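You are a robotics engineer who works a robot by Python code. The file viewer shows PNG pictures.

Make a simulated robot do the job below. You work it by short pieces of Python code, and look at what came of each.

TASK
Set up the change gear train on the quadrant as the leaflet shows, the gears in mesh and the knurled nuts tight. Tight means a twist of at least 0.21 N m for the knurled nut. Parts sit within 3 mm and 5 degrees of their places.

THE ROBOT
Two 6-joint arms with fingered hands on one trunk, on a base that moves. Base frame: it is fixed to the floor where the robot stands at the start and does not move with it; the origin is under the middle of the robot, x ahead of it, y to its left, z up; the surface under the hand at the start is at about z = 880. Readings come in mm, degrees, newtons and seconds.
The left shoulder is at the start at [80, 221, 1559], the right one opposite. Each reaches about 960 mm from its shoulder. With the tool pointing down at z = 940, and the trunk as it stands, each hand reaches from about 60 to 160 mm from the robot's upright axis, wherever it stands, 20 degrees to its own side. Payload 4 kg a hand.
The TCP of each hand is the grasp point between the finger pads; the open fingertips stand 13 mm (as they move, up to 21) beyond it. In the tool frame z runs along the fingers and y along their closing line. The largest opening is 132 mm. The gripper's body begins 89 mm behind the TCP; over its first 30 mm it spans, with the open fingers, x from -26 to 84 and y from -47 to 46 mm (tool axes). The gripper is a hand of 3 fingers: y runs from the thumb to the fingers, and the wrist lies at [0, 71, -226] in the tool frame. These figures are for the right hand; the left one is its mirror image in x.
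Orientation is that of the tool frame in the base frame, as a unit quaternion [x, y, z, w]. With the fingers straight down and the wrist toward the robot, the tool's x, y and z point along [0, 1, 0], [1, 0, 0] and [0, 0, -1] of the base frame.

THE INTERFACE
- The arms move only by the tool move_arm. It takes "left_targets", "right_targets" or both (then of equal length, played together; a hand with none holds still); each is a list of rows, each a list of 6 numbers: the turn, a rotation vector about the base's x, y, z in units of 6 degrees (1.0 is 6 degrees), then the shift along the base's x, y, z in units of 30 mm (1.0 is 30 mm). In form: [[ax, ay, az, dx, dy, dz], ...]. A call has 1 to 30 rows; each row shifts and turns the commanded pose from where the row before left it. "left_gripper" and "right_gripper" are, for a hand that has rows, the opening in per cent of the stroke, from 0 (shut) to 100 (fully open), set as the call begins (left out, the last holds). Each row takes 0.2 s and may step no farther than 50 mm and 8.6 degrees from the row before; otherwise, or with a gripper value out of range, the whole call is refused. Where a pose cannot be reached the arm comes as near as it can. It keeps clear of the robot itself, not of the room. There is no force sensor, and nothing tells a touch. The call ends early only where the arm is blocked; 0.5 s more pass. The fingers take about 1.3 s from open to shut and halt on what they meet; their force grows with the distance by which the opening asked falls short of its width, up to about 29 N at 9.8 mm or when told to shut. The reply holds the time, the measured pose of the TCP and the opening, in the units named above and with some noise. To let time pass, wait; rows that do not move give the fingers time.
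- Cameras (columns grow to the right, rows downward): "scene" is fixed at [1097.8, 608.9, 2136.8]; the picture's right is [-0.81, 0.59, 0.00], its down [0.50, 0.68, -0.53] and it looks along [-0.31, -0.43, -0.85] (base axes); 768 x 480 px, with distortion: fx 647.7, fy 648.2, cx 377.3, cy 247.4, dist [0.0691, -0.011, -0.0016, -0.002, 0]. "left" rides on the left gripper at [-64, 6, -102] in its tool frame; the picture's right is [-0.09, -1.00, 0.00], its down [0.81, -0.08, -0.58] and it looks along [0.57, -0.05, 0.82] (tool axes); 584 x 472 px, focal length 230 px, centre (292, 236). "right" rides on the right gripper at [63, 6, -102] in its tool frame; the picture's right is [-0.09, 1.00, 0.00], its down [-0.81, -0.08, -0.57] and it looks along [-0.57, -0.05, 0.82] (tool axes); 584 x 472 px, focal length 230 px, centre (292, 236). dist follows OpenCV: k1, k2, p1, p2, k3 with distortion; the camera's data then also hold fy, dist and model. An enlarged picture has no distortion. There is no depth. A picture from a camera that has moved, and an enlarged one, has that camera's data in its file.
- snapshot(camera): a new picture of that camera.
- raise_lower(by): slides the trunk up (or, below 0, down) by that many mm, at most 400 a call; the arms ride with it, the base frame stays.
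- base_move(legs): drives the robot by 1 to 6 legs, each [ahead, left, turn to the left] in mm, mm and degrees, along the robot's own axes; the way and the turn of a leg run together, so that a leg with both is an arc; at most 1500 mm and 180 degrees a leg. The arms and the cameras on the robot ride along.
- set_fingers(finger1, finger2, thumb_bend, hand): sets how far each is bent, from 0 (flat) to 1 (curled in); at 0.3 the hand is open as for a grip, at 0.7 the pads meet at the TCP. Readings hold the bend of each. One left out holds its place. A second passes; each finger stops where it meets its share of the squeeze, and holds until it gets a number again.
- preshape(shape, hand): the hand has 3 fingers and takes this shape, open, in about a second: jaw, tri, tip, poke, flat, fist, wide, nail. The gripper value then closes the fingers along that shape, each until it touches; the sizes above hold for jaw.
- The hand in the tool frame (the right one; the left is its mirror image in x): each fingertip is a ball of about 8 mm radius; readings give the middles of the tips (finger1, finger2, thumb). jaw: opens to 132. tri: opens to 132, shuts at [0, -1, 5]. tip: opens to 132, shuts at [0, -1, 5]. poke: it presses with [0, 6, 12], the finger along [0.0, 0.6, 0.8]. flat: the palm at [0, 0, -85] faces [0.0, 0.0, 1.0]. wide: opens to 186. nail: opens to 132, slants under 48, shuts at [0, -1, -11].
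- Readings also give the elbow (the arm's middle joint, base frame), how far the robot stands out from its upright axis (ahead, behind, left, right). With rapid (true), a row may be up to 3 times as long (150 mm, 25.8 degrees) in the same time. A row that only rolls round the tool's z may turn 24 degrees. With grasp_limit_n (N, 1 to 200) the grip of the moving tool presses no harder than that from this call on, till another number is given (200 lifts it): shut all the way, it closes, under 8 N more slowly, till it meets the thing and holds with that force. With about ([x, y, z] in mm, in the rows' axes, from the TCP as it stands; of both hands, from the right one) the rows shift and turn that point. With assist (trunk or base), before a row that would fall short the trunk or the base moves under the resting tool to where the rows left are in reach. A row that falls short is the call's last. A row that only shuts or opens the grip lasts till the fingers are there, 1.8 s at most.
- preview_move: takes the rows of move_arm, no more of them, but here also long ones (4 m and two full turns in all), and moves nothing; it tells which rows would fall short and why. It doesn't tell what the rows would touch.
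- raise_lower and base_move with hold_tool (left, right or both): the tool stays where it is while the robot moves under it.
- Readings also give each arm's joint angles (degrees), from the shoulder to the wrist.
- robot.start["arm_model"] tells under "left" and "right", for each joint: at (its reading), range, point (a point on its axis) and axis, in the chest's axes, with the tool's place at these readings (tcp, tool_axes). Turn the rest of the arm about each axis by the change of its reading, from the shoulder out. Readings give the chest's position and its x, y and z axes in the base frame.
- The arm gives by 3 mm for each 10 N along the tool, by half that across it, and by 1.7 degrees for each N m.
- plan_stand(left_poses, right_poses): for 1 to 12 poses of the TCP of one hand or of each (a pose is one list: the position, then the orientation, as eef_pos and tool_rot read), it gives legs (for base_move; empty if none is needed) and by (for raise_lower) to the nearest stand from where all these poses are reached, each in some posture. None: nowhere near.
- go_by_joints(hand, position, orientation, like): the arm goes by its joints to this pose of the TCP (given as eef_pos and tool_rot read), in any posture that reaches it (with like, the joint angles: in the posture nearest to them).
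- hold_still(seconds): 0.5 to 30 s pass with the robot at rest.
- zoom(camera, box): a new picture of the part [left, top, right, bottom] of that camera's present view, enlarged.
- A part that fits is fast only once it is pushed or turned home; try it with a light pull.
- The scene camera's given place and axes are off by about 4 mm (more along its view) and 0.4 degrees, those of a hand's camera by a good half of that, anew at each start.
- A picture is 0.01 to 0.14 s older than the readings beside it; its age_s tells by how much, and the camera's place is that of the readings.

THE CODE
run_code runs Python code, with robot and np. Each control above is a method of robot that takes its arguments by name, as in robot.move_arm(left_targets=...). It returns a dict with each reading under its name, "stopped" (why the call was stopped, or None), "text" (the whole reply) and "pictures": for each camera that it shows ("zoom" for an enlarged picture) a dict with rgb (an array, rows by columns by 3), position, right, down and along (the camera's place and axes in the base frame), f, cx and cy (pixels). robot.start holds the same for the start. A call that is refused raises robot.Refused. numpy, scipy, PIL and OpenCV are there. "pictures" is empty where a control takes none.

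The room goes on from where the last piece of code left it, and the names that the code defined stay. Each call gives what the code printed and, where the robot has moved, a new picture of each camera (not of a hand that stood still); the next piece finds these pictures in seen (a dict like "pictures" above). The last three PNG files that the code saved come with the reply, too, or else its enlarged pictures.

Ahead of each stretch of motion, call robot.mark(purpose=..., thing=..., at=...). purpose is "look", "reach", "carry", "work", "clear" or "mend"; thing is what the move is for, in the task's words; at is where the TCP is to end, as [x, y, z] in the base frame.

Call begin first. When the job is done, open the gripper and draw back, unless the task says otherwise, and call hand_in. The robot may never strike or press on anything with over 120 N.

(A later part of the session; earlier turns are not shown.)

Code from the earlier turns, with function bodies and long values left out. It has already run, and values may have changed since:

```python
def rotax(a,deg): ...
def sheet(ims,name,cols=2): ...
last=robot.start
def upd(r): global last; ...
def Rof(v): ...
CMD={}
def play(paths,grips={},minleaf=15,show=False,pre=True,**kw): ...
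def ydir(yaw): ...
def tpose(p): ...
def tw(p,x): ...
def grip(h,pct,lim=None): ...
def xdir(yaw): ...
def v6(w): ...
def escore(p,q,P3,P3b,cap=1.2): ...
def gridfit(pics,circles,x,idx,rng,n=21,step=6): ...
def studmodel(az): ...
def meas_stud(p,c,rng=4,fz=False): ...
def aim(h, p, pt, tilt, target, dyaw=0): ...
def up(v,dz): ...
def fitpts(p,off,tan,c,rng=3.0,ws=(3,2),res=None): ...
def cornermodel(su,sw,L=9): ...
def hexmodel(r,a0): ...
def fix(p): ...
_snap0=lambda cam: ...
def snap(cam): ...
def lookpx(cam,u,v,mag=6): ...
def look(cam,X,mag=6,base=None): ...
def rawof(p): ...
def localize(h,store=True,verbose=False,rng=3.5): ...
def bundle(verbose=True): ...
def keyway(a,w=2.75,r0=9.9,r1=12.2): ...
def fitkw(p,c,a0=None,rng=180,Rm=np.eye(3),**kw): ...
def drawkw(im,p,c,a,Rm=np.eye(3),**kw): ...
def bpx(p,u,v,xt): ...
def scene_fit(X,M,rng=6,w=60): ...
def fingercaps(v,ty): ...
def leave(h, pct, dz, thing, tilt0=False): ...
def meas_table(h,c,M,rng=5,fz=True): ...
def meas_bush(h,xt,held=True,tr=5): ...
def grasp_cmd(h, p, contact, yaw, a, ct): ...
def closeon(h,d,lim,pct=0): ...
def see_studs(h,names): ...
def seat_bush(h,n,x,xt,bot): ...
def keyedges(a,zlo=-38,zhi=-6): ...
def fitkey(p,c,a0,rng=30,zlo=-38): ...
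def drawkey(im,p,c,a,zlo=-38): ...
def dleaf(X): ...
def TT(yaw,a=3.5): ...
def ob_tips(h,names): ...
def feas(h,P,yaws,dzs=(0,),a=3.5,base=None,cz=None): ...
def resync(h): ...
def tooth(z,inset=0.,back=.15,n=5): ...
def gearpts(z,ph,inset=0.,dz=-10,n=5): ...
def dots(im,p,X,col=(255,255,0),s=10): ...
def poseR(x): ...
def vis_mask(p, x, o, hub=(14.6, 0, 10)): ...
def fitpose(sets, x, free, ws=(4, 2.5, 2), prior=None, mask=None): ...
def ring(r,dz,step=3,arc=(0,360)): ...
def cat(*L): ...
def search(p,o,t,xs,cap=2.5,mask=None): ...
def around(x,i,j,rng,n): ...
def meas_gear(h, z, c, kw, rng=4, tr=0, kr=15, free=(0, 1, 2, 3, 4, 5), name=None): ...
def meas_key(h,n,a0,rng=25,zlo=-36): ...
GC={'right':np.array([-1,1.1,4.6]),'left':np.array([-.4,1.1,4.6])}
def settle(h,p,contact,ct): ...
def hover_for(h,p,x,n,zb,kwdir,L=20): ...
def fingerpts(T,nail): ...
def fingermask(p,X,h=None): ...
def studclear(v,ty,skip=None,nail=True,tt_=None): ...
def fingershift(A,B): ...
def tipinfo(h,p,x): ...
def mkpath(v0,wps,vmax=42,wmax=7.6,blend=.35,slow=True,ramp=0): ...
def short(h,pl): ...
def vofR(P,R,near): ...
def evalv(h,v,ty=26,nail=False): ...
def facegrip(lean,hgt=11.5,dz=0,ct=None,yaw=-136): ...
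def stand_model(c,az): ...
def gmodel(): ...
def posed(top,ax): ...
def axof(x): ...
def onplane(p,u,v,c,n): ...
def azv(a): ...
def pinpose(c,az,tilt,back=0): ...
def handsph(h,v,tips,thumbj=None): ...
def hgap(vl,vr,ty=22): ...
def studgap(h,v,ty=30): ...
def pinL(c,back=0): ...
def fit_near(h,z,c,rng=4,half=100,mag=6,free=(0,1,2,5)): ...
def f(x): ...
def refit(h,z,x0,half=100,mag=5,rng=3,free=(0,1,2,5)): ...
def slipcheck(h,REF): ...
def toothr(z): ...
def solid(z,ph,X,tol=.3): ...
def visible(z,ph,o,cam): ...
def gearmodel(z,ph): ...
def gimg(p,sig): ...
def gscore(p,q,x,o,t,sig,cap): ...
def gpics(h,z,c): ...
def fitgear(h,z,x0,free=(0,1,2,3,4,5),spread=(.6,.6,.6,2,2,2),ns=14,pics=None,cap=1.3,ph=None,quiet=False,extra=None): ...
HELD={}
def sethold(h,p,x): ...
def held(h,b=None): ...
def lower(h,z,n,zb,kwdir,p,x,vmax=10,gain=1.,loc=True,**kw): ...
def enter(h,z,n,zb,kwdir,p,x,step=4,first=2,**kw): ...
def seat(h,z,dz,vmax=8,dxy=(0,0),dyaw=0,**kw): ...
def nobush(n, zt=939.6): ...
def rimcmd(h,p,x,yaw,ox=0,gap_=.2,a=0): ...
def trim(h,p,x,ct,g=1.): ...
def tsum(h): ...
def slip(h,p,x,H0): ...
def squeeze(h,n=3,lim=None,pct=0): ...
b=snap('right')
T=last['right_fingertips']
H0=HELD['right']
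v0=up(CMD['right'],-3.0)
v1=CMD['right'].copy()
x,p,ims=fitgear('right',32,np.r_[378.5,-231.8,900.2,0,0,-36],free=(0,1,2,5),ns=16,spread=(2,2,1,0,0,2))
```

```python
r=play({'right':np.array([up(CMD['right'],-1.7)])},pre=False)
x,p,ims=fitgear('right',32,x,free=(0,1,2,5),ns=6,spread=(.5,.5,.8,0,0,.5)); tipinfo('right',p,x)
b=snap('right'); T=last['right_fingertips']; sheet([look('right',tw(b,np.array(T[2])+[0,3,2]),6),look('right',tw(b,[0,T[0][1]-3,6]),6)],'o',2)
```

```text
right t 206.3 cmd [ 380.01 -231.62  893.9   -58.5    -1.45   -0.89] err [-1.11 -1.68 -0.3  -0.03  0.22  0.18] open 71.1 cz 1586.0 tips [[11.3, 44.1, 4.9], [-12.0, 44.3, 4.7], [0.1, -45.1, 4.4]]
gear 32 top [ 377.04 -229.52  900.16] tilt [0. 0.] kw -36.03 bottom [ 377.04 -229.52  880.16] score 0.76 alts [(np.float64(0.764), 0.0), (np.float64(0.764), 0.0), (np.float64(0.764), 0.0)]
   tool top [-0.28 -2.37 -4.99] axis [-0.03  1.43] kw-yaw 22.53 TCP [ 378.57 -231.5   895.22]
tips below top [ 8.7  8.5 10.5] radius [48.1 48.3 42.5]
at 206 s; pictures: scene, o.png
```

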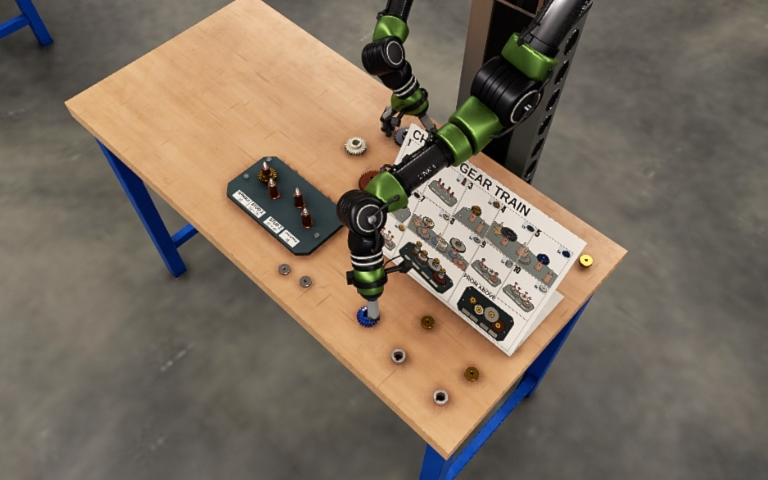

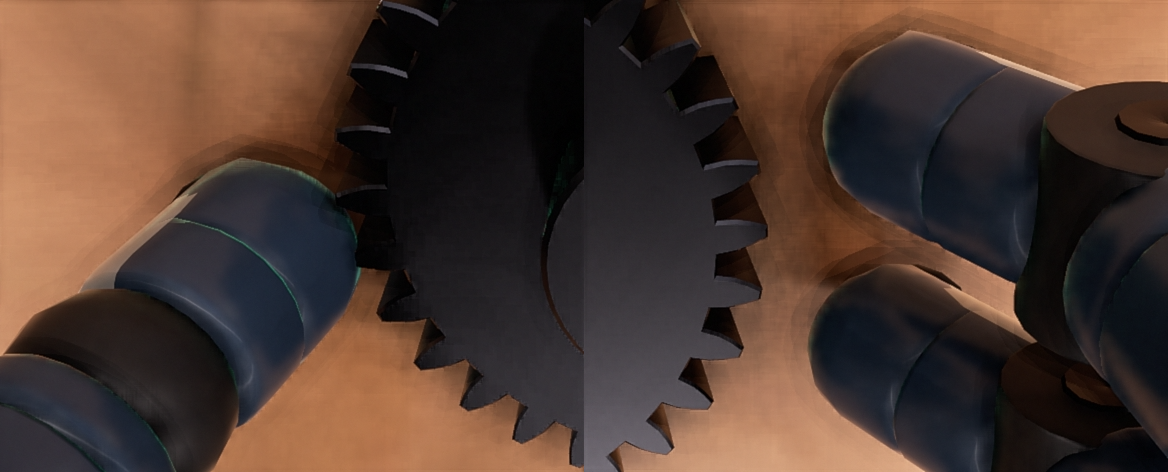

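```python
def bendF(y): return .3+(74.3-y)/166
def bendT(y): return .3+(75-abs(y))/165
v0=up(CMD['right'],1.5); v1=v0.copy(); v1[:3]+=10.5*ydir(-58.5)[:3]; v1[4:]=TT(-58.5,2.1)
r=upd(robot.set_fingers(thumb_bend=bendT(59),hand='right')); print(r['right_fingertips'],r['right_bend'])
r=play({'right':np.array([(v0+v1)/2,v1])},pre=False)
r=upd(robot.set_fingers(finger1=bendF(29.5),finger2=bendF(29.5),hand='right')); print(r['right_fingertips'],r['right_bend'],r['right_opening'])
x,p,ims=fitgear('right',32,x,free=(0,1,2,5),ns=8,spread=(1,1,.8,0,0,.5)); tipinfo('right',p,x)
b=snap('right'); T=last['right_fingertips']; sheet([look('right',tw(b,np.array(T[2])+[0,3,2]),6),look('right',tw(b,[0,T[0][1]-3,6]),6)],'o',2)
```

```text
[[11.3, 44.1, 4.9], [-12.0, 44.3, 4.7], [-0.3, -57.7, 5.5]] [0.48, 0.48, 0.41]
right t 208.8 cmd [ 385.49 -240.57  895.4   -58.5    -1.79   -1.1 ] err [-1.79 -1.23 -0.1  -0.18  0.04  0.13] open 91.0 cz 1586.0 tips [[11.3, 44.1, 4.9], [-12.0, 44.3, 4.7], [0.1, -62.5, 2.7]]
[[12.2, 31.1, 5.1], [-11.6, 31.2, 4.8], [0.5, -60.2, 3.8]] [0.56, 0.56, 0.4] 77.1
gear 32 top [ 376.65 -228.46  900.12] tilt [0. 0.] kw -36.07 bottom [ 376.65 -228.46  880.12] score 0.75 alts [(np.float64(0.755), 0.0), (np.float64(0.755), 0.0), (np.float64(0.755), 0.0)]
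   tool top [ -0.63 -13.86  -5.61] axis [-0.14  2.09] kw-yaw 22.55 TCP [ 384.49 -240.14  895.01]
tips below top [ 9.1  8.7 11.1] radius [47.1 46.7 46. ]
at 210 s; pictures: scene, right, o.png
```

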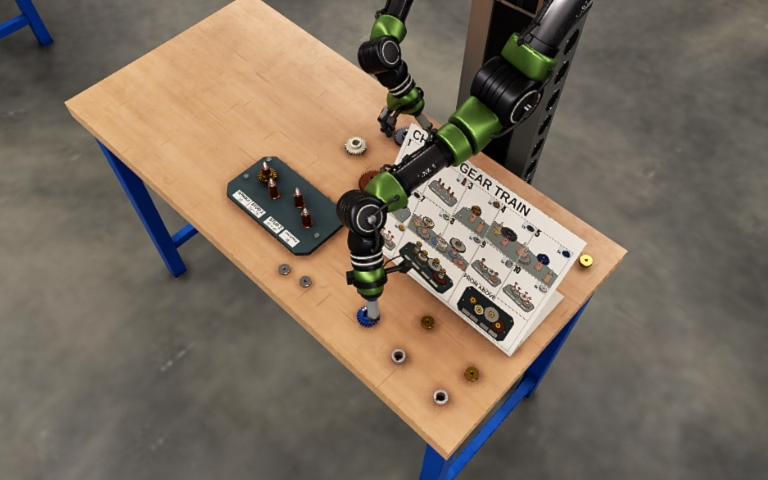

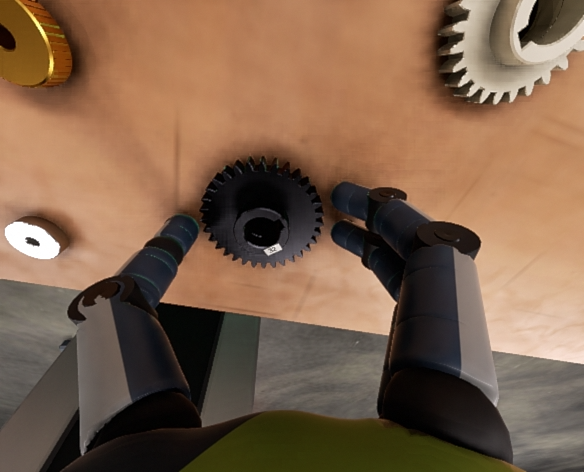

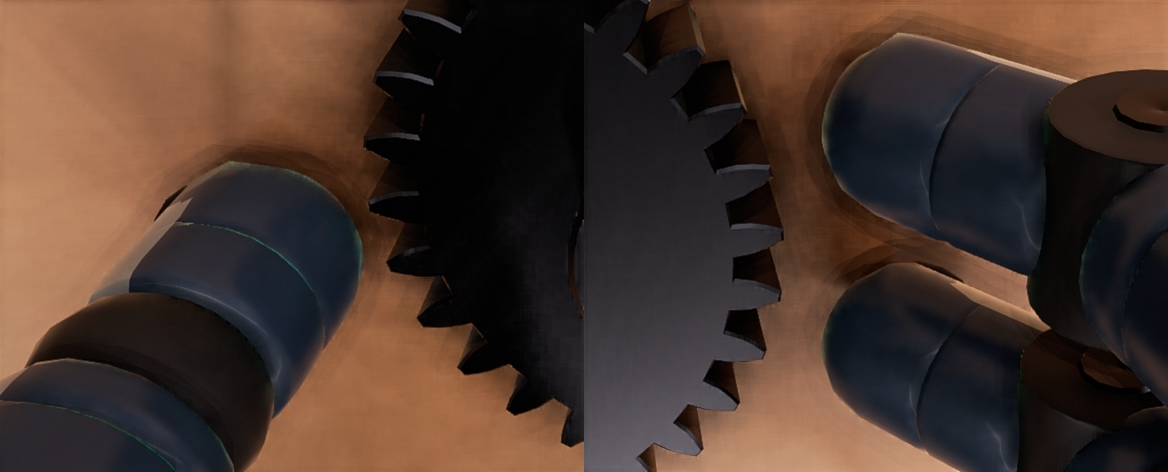

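```python
v=CMD['right'].copy(); v[2]-=1.1; v[4:]=TT(-58.5,1.4)
r=play({'right':np.array([v])},pre=False)
x,p,ims=fitgear('right',32,x,free=(0,1,2,5),ns=4,spread=(.4,.4,.6,0,0,.3)); tipinfo('right',p,x)
```

```text
right t 211.1 cmd [ 385.49 -240.57  894.3   -58.5    -1.19   -0.73] err [-0.19 -1.93  0.3  -0.07  0.36 -0.1 ] open 77.2 cz 1586.1 tips [[12.2, 31.1, 5.1], [-11.6, 31.2, 4.8], [-1.3, -60.5, 5.5]]
gear 32 top [ 376.04 -227.91  899.69] tilt [0. 0.] kw -36.08 bottom [ 376.04 -227.91  879.69] score 0.76 alts [(np.float64(0.755), 0.0), (np.float64(0.755), 0.0), (np.float64(0.755), 0.0)]
   tool top [ -0.34 -13.92  -5.65] axis [0.07 1.17] kw-yaw 22.57 TCP [ 383.64 -239.71  894.33]
tips below top [ 9.8  9.5 12.1] radius [46.9 46.7 46.4]
at 211 s; pictures: scene, 1026_zoom.png, 1027_zoom.png
```

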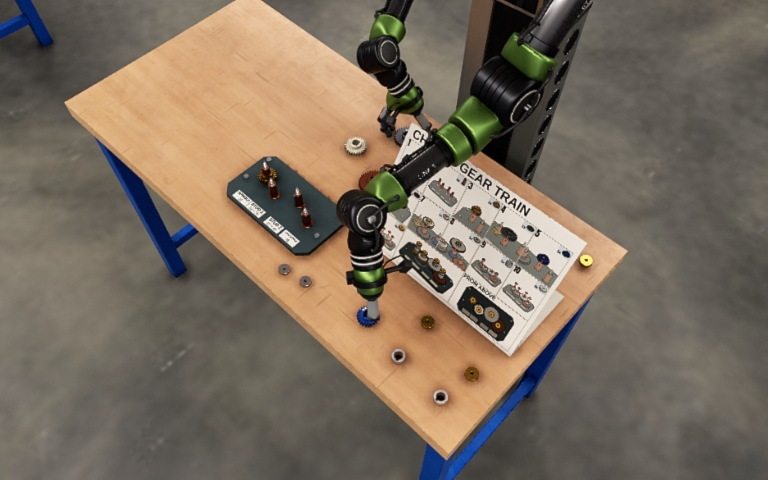

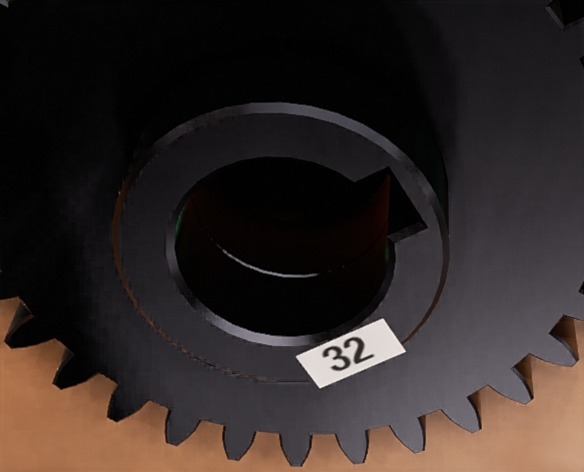

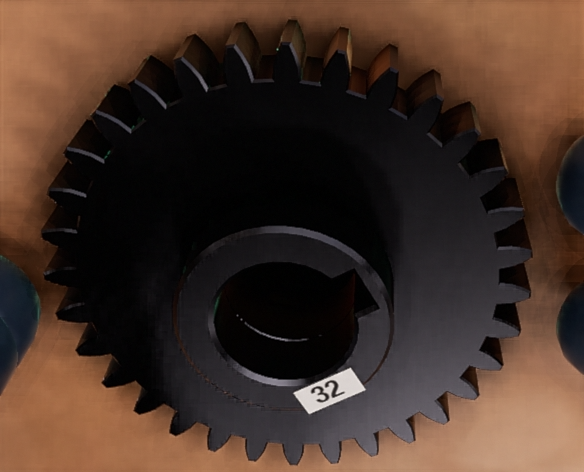

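```python
r=upd(robot.set_fingers(finger1=.72,finger2=.72,thumb_bend=.58,hand='right')); print(r['right_fingertips'],r['right_bend'],r['right_opening'])
r=upd(robot.hold_still(seconds=.7)); print(r['right_fingertips'],r['right_bend'],r['right_opening'],r['right_eef_pos'])
x,p,ims=fitgear('right',32,x,ns=8); tipinfo('right',p,x)
b=snap('right'); T=last['right_fingertips']; sheet([look('right',tw(b,np.array(T[2])+[0,3,2]),6),look('right',tw(b,[0,T[0][1]-3,6]),6)],'o',2)
```

```text
[[11.8, 21.0, 8.7], [-12.0, 21.7, 7.3], [-0.6, -55.9, 4.3]] [0.61, 0.61, 0.43] 63.0
[[11.8, 21.0, 8.7], [-12.2, 21.1, 8.2], [0.4, -55.8, 3.1]] [0.61, 0.61, 0.43] 62.9 [384.0, -241.2, 896.2]
gear 32 top [ 374.45 -228.2   899.99] tilt [0.07 0.15] kw -34.24 bottom [ 374.4  -228.18  879.99] score 0.75 alts [(np.float64(0.754), 0.0), (np.float64(0.754), 0.0), (np.float64(0.754), 0.0)]
   tool top [ -1.54 -16.47  -3.3 ] axis [0.04 1.99] kw-yaw 24.43 TCP [ 384.38 -241.55  897.22]
tips below top [10.7 10.2  7.8] radius [40.2 39.4 39.1]
at 213 s; pictures: scene, right, o.png
```

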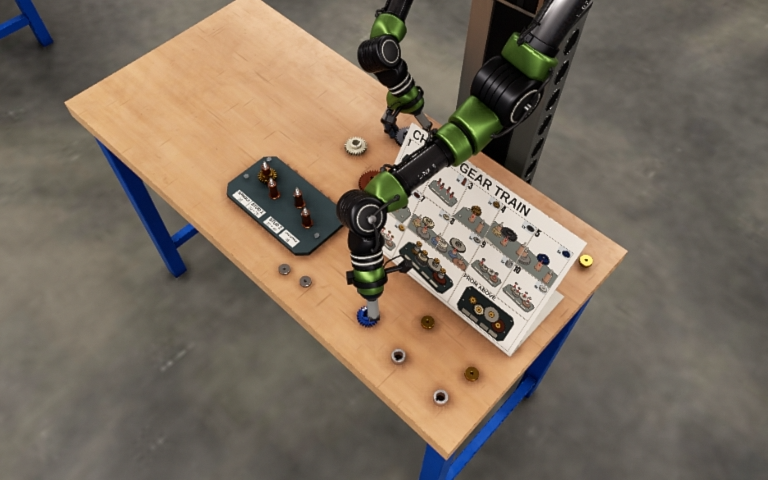

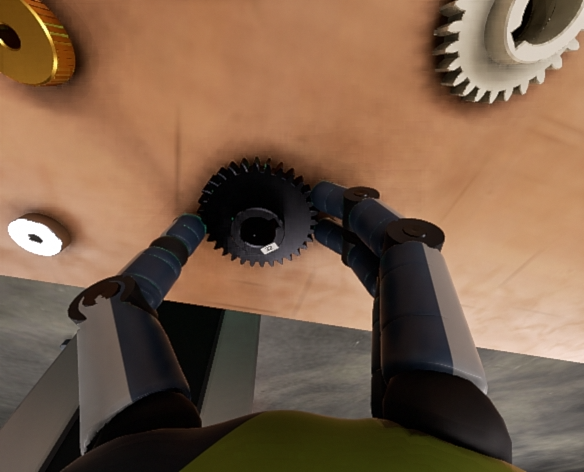

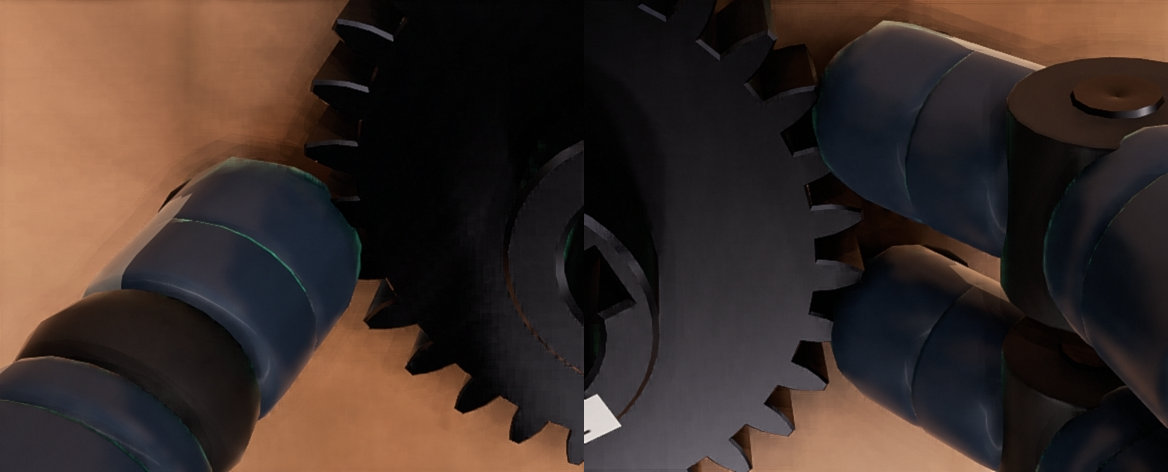

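```python
def pitch(h,a,about):
    v=CMD[h].copy(); R0=Rof(v); c=v[:3]+R0@np.array(about,float); R1=rotax(xdir(v[3]),-a)@R0
    return vofR(c-R1@np.array(about,float),R1,v[3])
v=pitch('right',3.6,[0,21,17]); print(v,CMD['right'])
r=play({'right':np.array([(v+CMD['right'])/2,v])},pre=False)
x,p,ims=fitgear('right',32,x,ns=8,spread=(1,1,.6,1,1,1)); tipinfo('right',p,x)
b=snap('right'); T=last['right_fingertips']; sheet([look('right',tw(b,np.array(T[2])+[0,3,2]),6),look('right',tw(b,[0,T[0][1]-3,6]),6)],'o',2)
```

```text
[ 384.98 -239.73  892.92  -58.5    -4.26   -2.61] [ 385.49 -240.57  894.3   -58.5    -1.19   -0.73]
right t 213.7 cmd [ 384.98 -239.73  892.92  -58.5    -4.26   -2.61] err [-0.88 -0.87  4.28 -0.03  0.6   0.39] open 61.8 cz 1586.6 tips [[11.8, 21.0, 8.7], [-12.2, 22.4, 9.3], [0.0, -55.5, 2.8]]
gear 32 top [ 373.26 -227.45  901.35] tilt [0.08 0.14] kw -35.76 bottom [ 373.21 -227.42  881.35] score 0.75 alts [(np.float64(0.745), 0.0), (np.float64(0.745), 0.0), (np.float64(0.745), 0.0)]
   tool top [ -2.57 -14.64  -4.29] axis [0.01 4.37] kw-yaw 22.79 TCP [ 383.24 -238.84  898.15]
tips below top [10.2 10.7 10.2] radius [39.3 39.2 40.3]
at 214 s; pictures: scene, o.png
```

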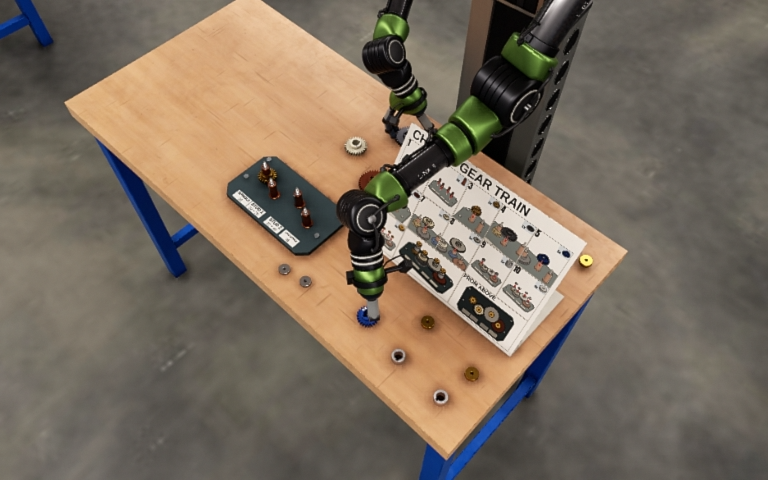

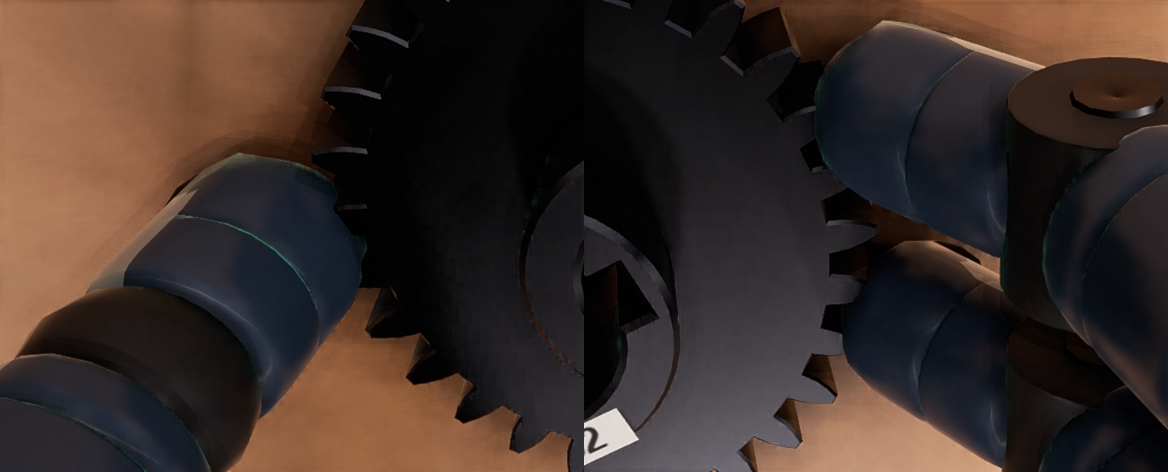

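```python
sethold('right',p,x); H0=HELD['right']
robot.mark(purpose='carry',thing='32-tooth gear',at=[744.,-269.,976.])
r=play({'right':np.array([up(CMD['right'],d) for d in(2,3.5,4.7,5.7,6.7,8,9.5,11)])},pre=False)
x,p,ims=fitgear('right',32,held('right'),ns=14,spread=(1.5,1.5,2,3,3,2)); tipinfo('right',p,x); slip('right',p,x,H0); sheet(ims,'o',2)
```

```text
right t 216.0 cmd [ 384.98 -239.73  903.92  -58.5    -4.26   -2.61] err [-2.38 -0.07  1.48 -0.03  0.21  0.52] open 47.6 cz 1586.6 tips [[11.8, 13.0, 7.1], [-12.5, 17.6, 11.9], [-0.3, -47.7, 3.2]]
gear 32 top [ 371.45 -226.84  899.33] tilt [-0.08  0.13] kw -36.40 bottom [ 371.4  -226.86  879.33] score 0.75 alts [(np.float64(0.555), 1.2), (np.float64(0.365), 6.9), (np.float64(0.336), 8.0)]
   tool top [ -2.83 -17.74   3.47] axis [-0.14  4.63] kw-yaw 22.17 TCP [ 382.96 -240.2   904.2 ]
tips below top [1.2 5.5 2.2] radius [34.2 37.2 30. ]
slip [-0.26 -3.1   7.76] [0.26 0.1  0.62] sum 63.0 47.6
at 216 s; pictures: scene, right, o.png
```

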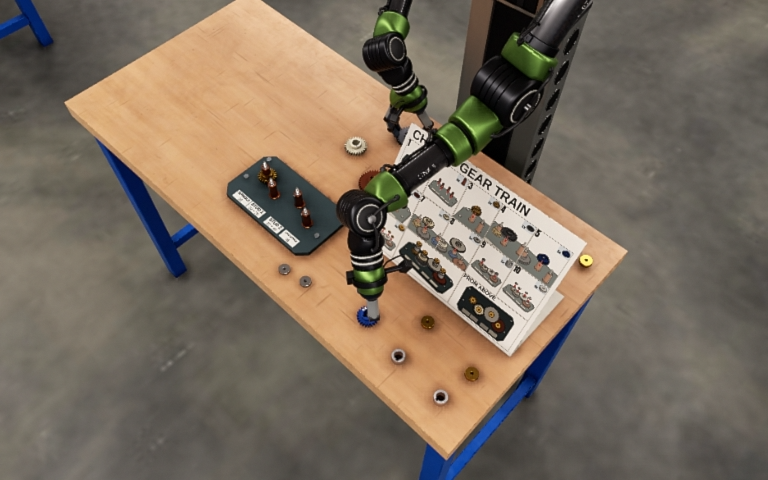

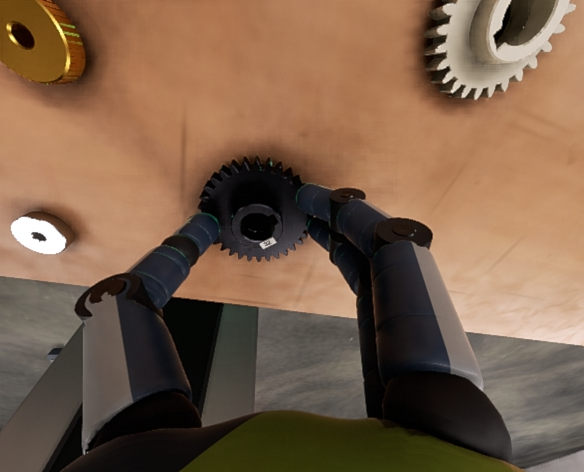

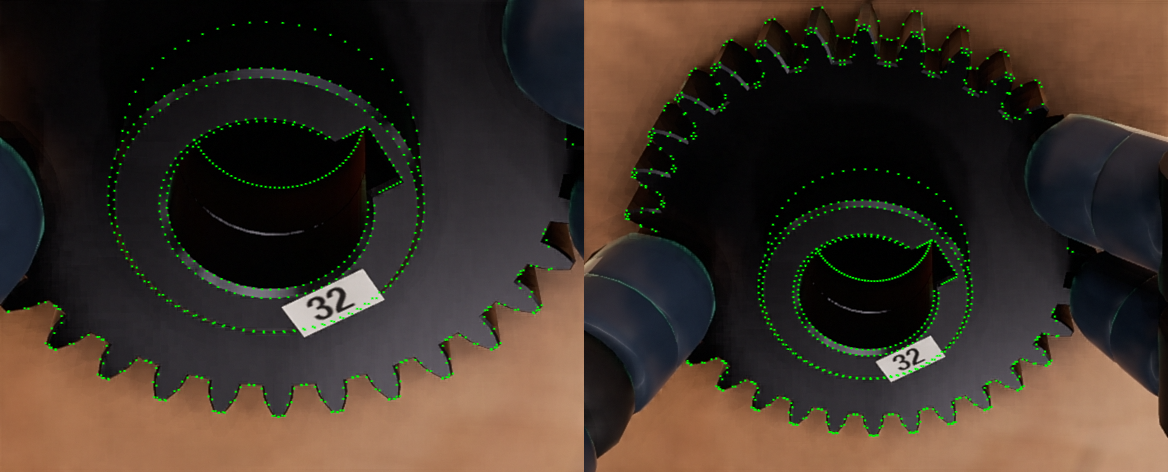

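```python
robot.mark(purpose='mend',thing='32-tooth gear',at=[372.,-227.,905.])
v=grasp_cmd('right',p,x[:3]+[0,0,5],-58.5,.3,GC['right']); v[2]+=0; print(v)
v0=up(CMD['right'],5)
r=play({'right':np.array([up(CMD['right'],2),v0,(v0+v)/2,v])},{'right':56},pre=False)
x,p,ims=fitgear('right',32,x,free=(0,1,2,5),ns=12,spread=(1.5,1.5,1,0,0,2)); tipinfo('right',p,x); sheet(ims,'o',2)
```

```text
[ 373.74 -224.88  908.65  -58.5    -0.26   -0.16]
right t 217.5 cmd [ 373.74 -224.88  908.65  -58.5    -0.26   -0.16] err [-2.84  1.08 -1.35 -0.18  0.    0.21] open 85.1 cz 1587.3 tips [[12.1, 44.6, 4.9], [-11.9, 45.5, 6.0], [0.1, -56.8, 3.8]]
gear 32 top [ 370.08 -227.02  898.83] tilt [-0.08  0.13] kw -36.46 bottom [ 370.03 -227.05  878.83] score 0.75 alts [(np.float64(0.752), 0.0), (np.float64(0.752), 0.0), (np.float64(0.752), 0.0)]
   tool top [-0.76  2.    7.95] axis [-0.19  0.11] kw-yaw 22.19 TCP [ 369.72 -224.88  906.77]
tips below top [-3.1 -2.1 -4. ] radius [44.5 44.9 58.8]
at 218 s; pictures: scene, right, o.png
```

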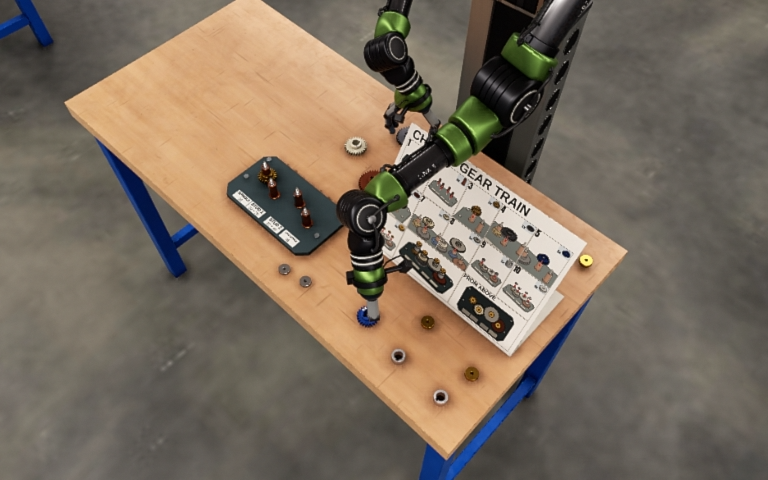

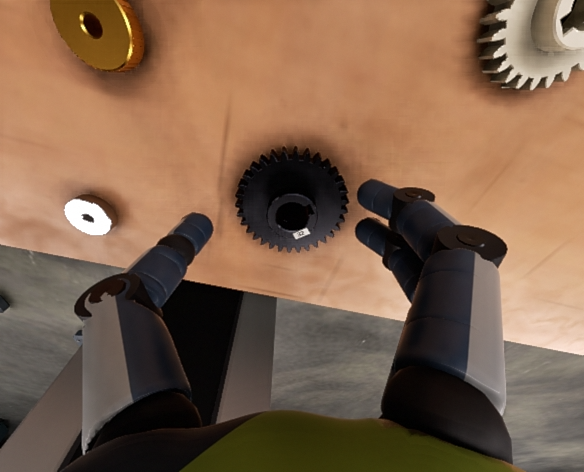

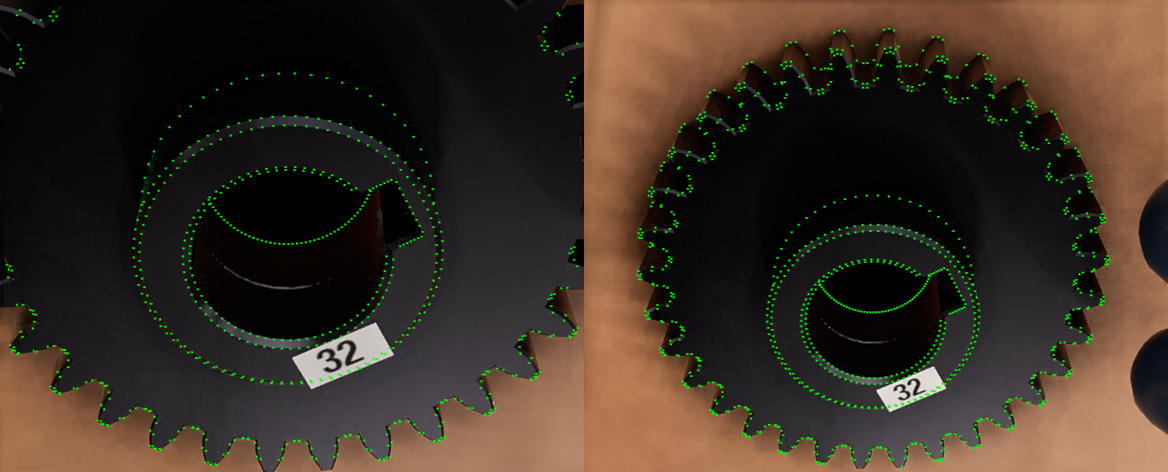

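```python
P,R=tpose(p); d=x[:3]-(P+R@np.array([-.6,1.2,5.2])); print(d)
v=CMD['right']+np.r_[d,0,0,0]
r=play({'right':np.array([CMD['right'],CMD['right'],CMD['right'],(CMD['right']+v)/2,v])},{'right':25},pre=False)
x,p,ims=fitgear('right',32,x,free=(0,1,2,5),ns=6,spread=(.7,.7,.8,0,0,1)); tipinfo('right',p,x)
b=snap('right'); T=last['right_fingertips']; sheet([look('right',tw(b,np.array(T[2])+[0,0,2]),6),look('right',tw(b,[0,T[0][1],6]),6)],'o',2)
```

```text
[ 0.26 -0.78 -2.75]
right t 220.0 cmd [ 374.   -225.66  905.9   -58.5    -0.26   -0.16] err [-2.1   0.26 -1.2  -0.18  0.11  0.24] open 32.7 cz 1587.4 tips [[12.1, 24.3, 4.8], [-12.5, 24.8, 4.9], [0.1, -26.2, 4.6]]
gear 32 top [ 370.76 -225.35  900.4 ] tilt [-0.08  0.13] kw -36.40 bottom [ 370.72 -225.38  880.4 ] score 0.74 alts [(np.float64(0.738), 0.0), (np.float64(0.738), 0.0), (np.float64(0.738), 0.0)]
   tool top [-0.53  0.76  5.08] axis [-0.02  0.15] kw-yaw 22.22 TCP [ 370.82 -224.41  905.48]
tips below top [-0.3 -0.3 -0.4] radius [26.7 26.9 27. ]
at 220 s; pictures: scene, right, o.png
```

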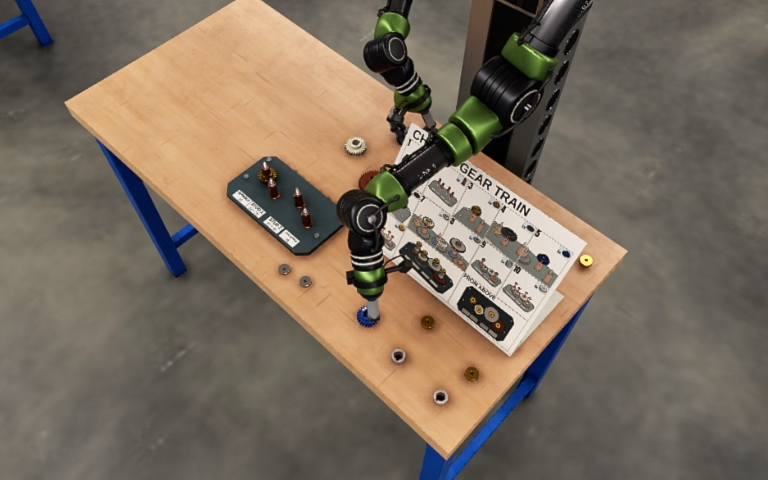

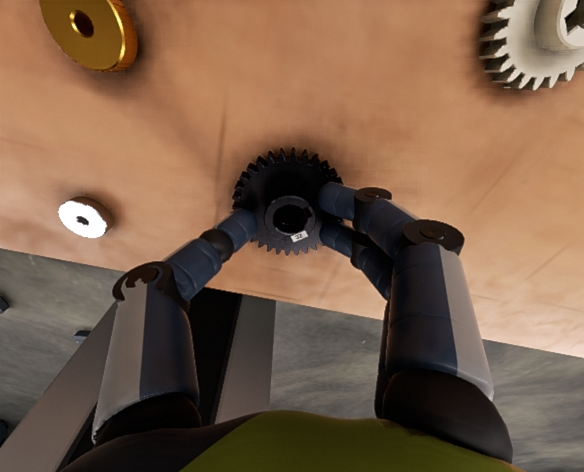

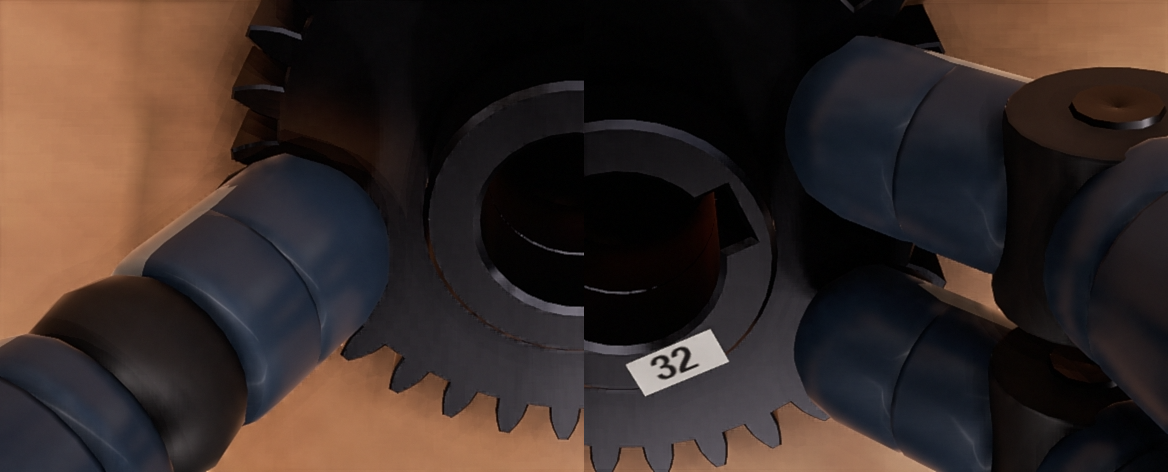

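```python
v=up(CMD['right'],-.7)
r=play({'right':np.array([v,v,v,v])},{'right':0},pre=False)
r=upd(robot.hold_still(seconds=.5)); print('sum',tsum('right'),r['right_opening'],r['right_fingertips'],r['right_bend'],r['right_eef_pos'])
x,p,ims=fitgear('right',32,x,ns=8); tipinfo('right',p,x); sheet(ims,'o',2)
```

```text
right t 221.5 cmd [ 374.   -225.66  905.2   -58.5    -0.26   -0.16] err [-0.8   0.46  1.7  -0.07  0.26  0.16] open 20.4 cz 1587.4 tips [[12.3, 15.2, 3.7], [-12.1, 16.1, 5.0], [0.0, -11.9, -0.3]]
sum 26.9 19.8 [[12.3, 15.2, 3.7], [-12.1, 16.1, 5.0], [-0.3, -11.2, 1.1]] [0.66, 0.66, 0.65] [373.2, -225.3, 907.0]
gear 32 top [ 370.57 -227.32  899.44] tilt [0.13 0.29] kw -35.48 bottom [ 370.47 -227.28  879.44] score 0.71 alts [(np.float64(0.712), 0.0), (np.float64(0.712), 0.0), (np.float64(0.712), 0.0)]
   tool top [-1.86  0.75  7.81] axis [0.05 0.17] kw-yaw 23.14 TCP [ 371.79 -225.72  907.25]
tips below top [-4.2 -2.9 -6.7] radius [20.2 18.5 12.1]
at 222 s; pictures: scene, right, o.png
```

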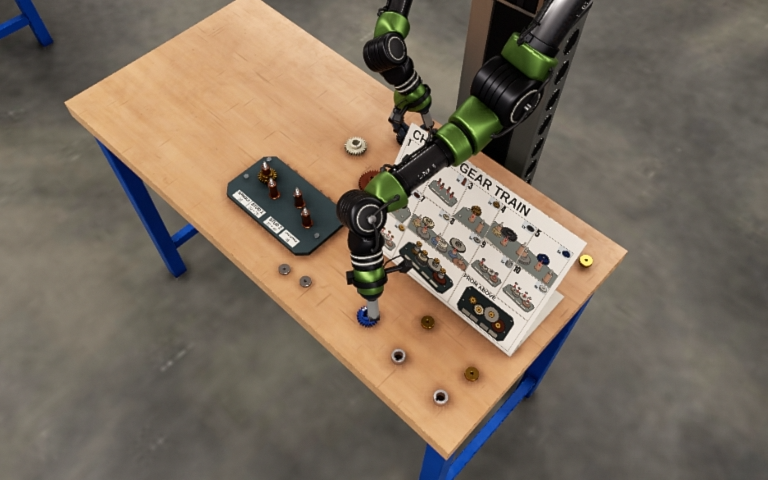

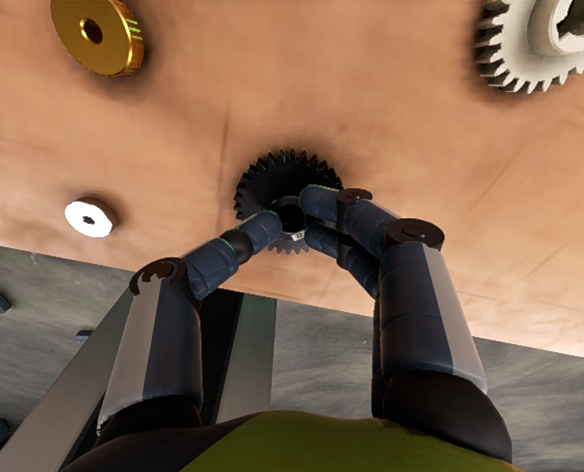

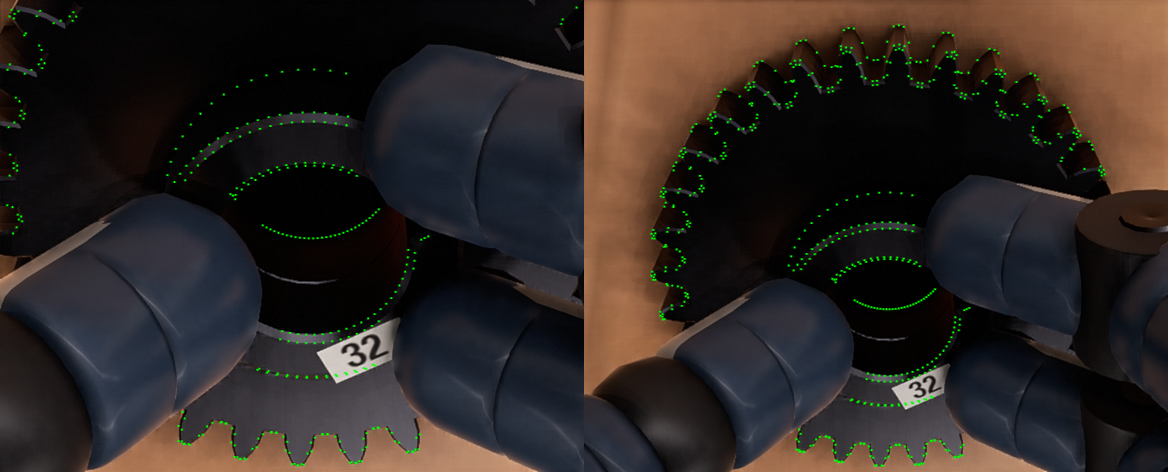

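```python
v=CMD['right'].copy(); v[:2]+=[-1.0,-.7]; v[2]=903.0; v[4:]=0
v0=up(CMD['right'],1.5)
r=play({'right':np.array([v0,v0,v0,(v0+v)/2,v])},{'right':40},pre=False)
x,p,ims=fitgear('right',32,x,free=(0,1,2,5),ns=8,spread=(1,1,1,0,0,1)); tipinfo('right',p,x)
b=snap('right'); T=last['right_fingertips']; sheet([look('right',tw(b,np.array(T[2])+[0,0,2]),6),look('right',tw(b,[0,T[0][1],6]),6)],'o',2)
```

```text
right t 223.4 cmd [ 373.   -226.36  903.    -58.5     0.      0.  ] err [-1.2   0.06 -1.3   0.08 -0.14  0.08] open 53.5 cz 1587.3 tips [[12.5, 33.0, 5.4], [-11.9, 35.4, 4.9], [-0.1, -36.2, 3.8]]
gear 32 top [ 371.04 -226.05  900.22] tilt [0.13 0.29] kw -35.58 bottom [ 370.94 -226.    880.22] score 0.75 alts [(np.float64(0.746), 0.0), (np.float64(0.746), 0.0), (np.float64(0.746), 0.0)]
   tool top [-0.02 -0.64  2.45] axis [-0.07  0.38] kw-yaw 23.03 TCP [ 371.39 -226.57  902.67]
tips below top [2.7 2.2 1.6] radius [35.9 38.  35.6]
at 223 s; pictures: scene, right, o.png
```

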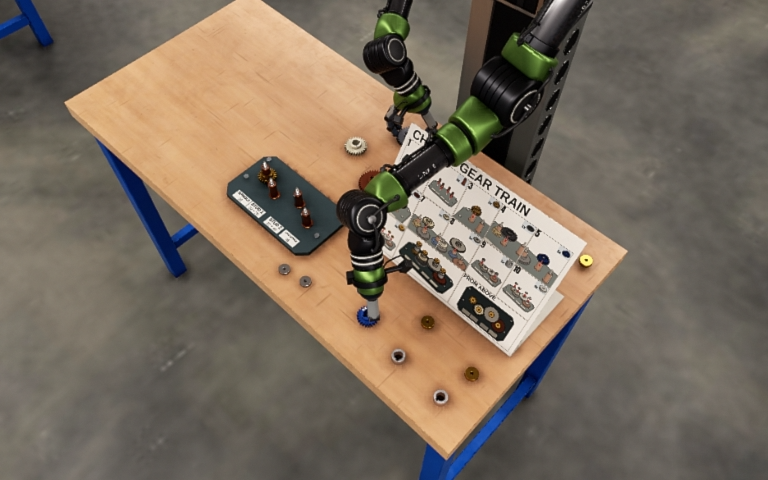

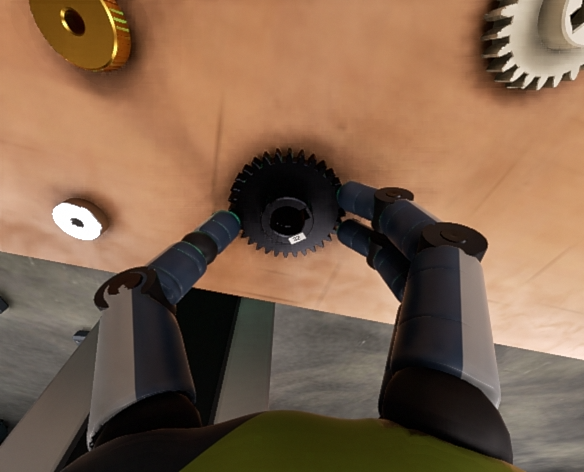

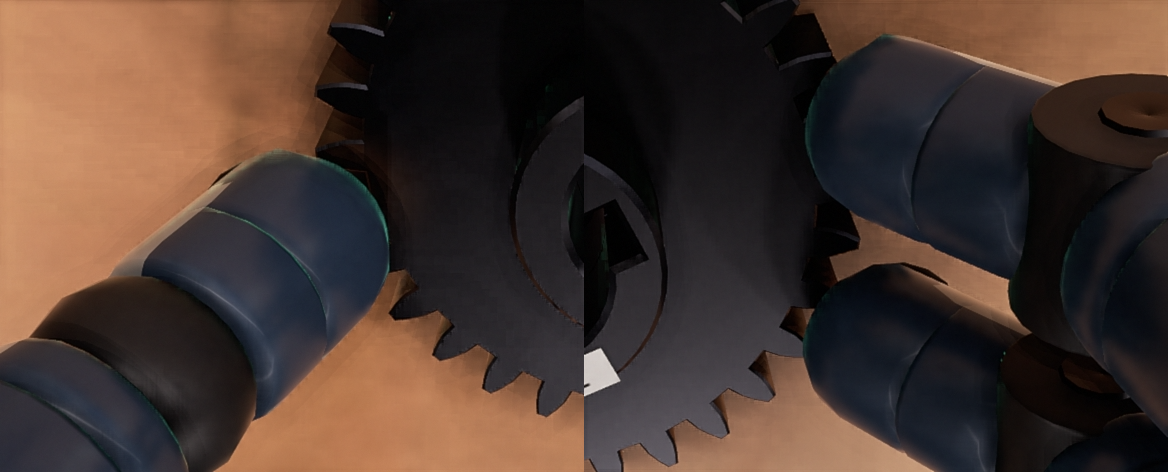

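```python
v=up(CMD['right'],-1.4)
r=play({'right':np.array([v,v,v,v])},{'right':0},pre=False)
r=upd(robot.hold_still(seconds=.5)); print('sum',tsum('right'),r['right_opening'],r['right_fingertips'],r['right_bend'],r['right_eef_pos'])
x,p,ims=fitgear('right',32,x,ns=8); tipinfo('right',p,x)
b=snap('right'); T=last['right_fingertips']; sheet([look('right',tw(b,np.array(T[2])+[0,0,2]),6),look('right',tw(b,[0,T[0][1],6]),6),look('scene',x[:3],6)],'o',2)
```

```text
right t 224.7 cmd [ 373.   -226.36  901.6   -58.5     0.      0.  ] err [-0.2  -0.84  0.8  -0.18 -0.33 -0.09] open 46.5 cz 1587.3 tips [[12.3, 32.3, 4.6], [-12.0, 32.4, 5.2], [0.1, -32.4, 3.7]]
sum 64.8 46.8 [[12.3, 32.3, 4.6], [-12.0, 32.4, 5.2], [0.1, -32.4, 3.7]] [0.55, 0.56, 0.56] [372.8, -227.2, 902.3]
gear 32 top [ 371.66 -226.95  899.7 ] tilt [-0.    0.15] kw -35.55 bottom [ 371.6  -226.95  879.7 ] score 0.74 alts [(np.float64(0.74), 0.0), (np.float64(0.74), 0.0), (np.float64(0.74), 0.0)]
   tool top [-0.3  -0.63  2.97] axis [-0.06  0.58] kw-yaw 23.05 TCP [ 372.24 -227.3   902.67]
tips below top [1.3 1.9 1.1] radius [35.3 35.1 31.8]
at 225 s; pictures: scene, right, o.png
```

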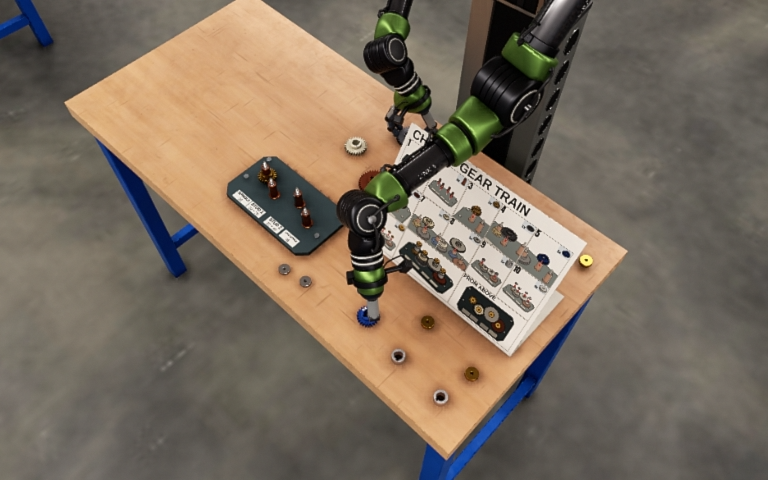

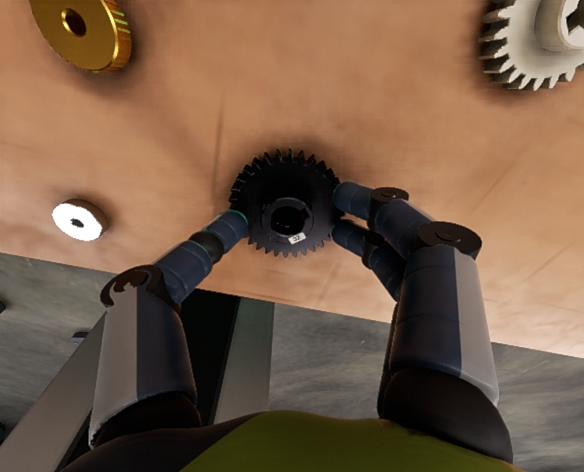

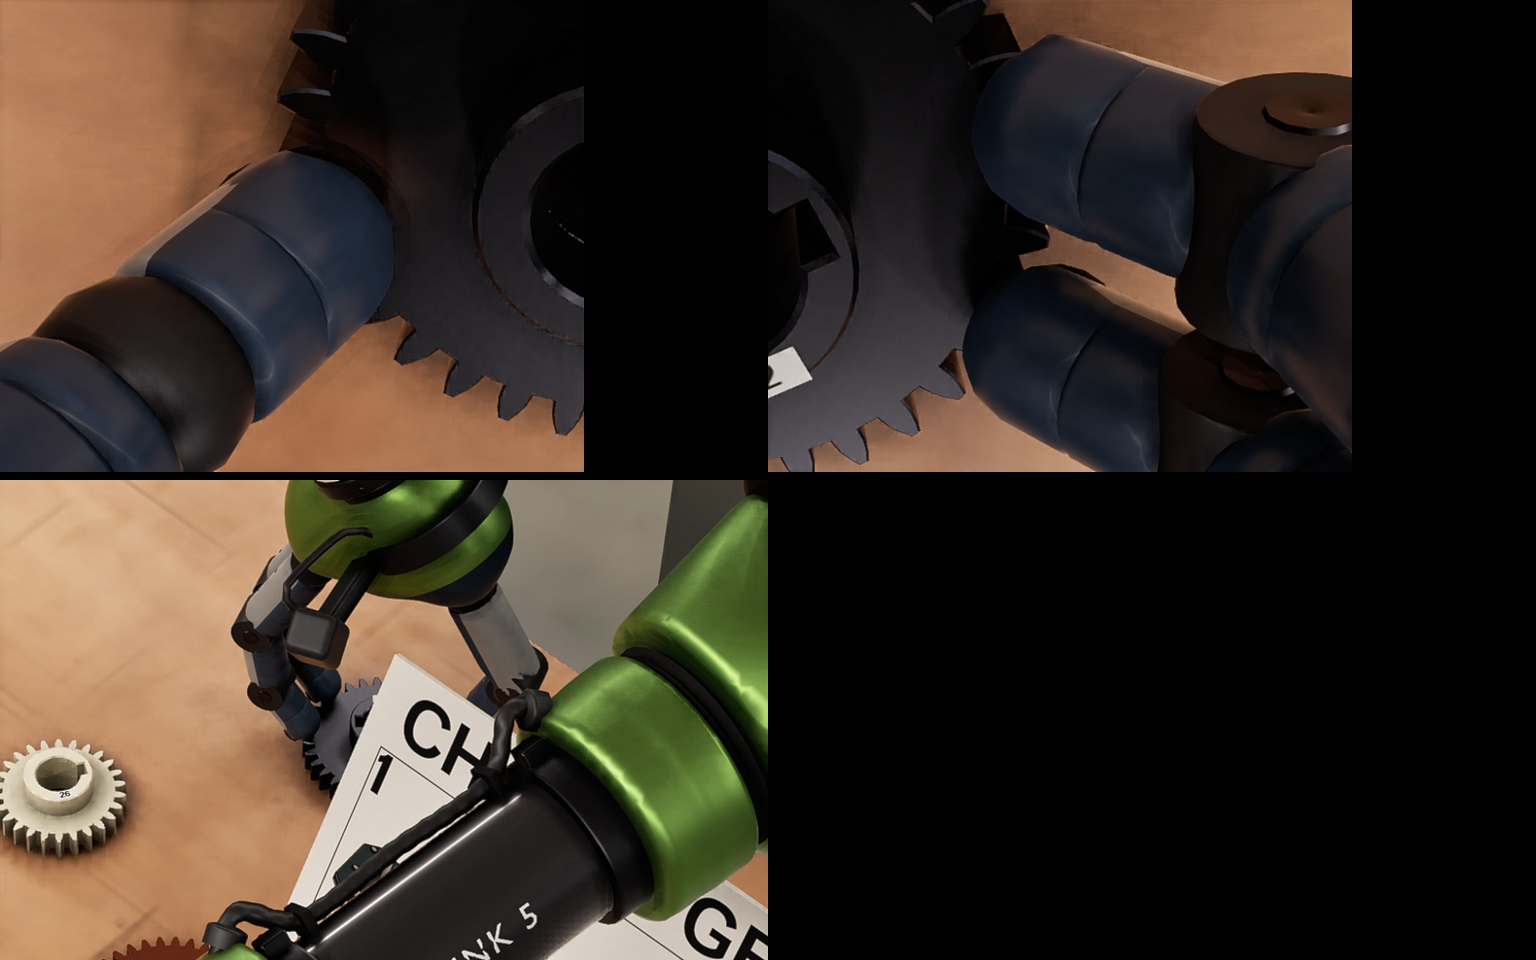

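```python
sethold('right',p,x); H0=HELD['right']
r=play({'right':np.array([up(CMD['right'],d) for d in(.8,1.5,2.1,2.6)])},pre=False); print(tsum('right'))
x,p,ims=fitgear('right',32,held('right'),ns=8); tipinfo('right',p,x); slip('right',p,x,H0)
b=snap('right'); T=last['right_fingertips']; sheet([look('right',tw(b,np.array(T[2])+[0,0,2]),6),look('right',tw(b,[0,T[0][1],6]),6)],'o',2)
```

```text
right t 226.2 cmd [ 373.   -226.36  904.2   -58.5     0.      0.  ] err [-0.4  -1.04 -1.7   0.08 -0.36  0.02] open 46.9 cz 1587.2 tips [[12.3, 32.3, 4.6], [-12.6, 32.1, 6.3], [0.1, -32.4, 3.7]]
64.6
gear 32 top [ 371.41 -227.33  899.86] tilt [0.23 0.17] kw -35.54 bottom [ 371.35 -227.25  879.86] score 0.73 alts [(np.float64(0.733), 0.0), (np.float64(0.733), 0.0), (np.float64(0.733), 0.0)]
   tool top [-0.31 -0.51  2.99] axis [-0.23  0.65] kw-yaw 23.03 TCP [ 371.94 -227.58  902.85]
tips below top [1.3 2.9 1.1] radius [35.2 34.9 31.9]
slip [-0.01  0.13  0.02] [0.08 0.17 0.02] sum 64.6 46.9
at 226 s; pictures: scene, o.png
```

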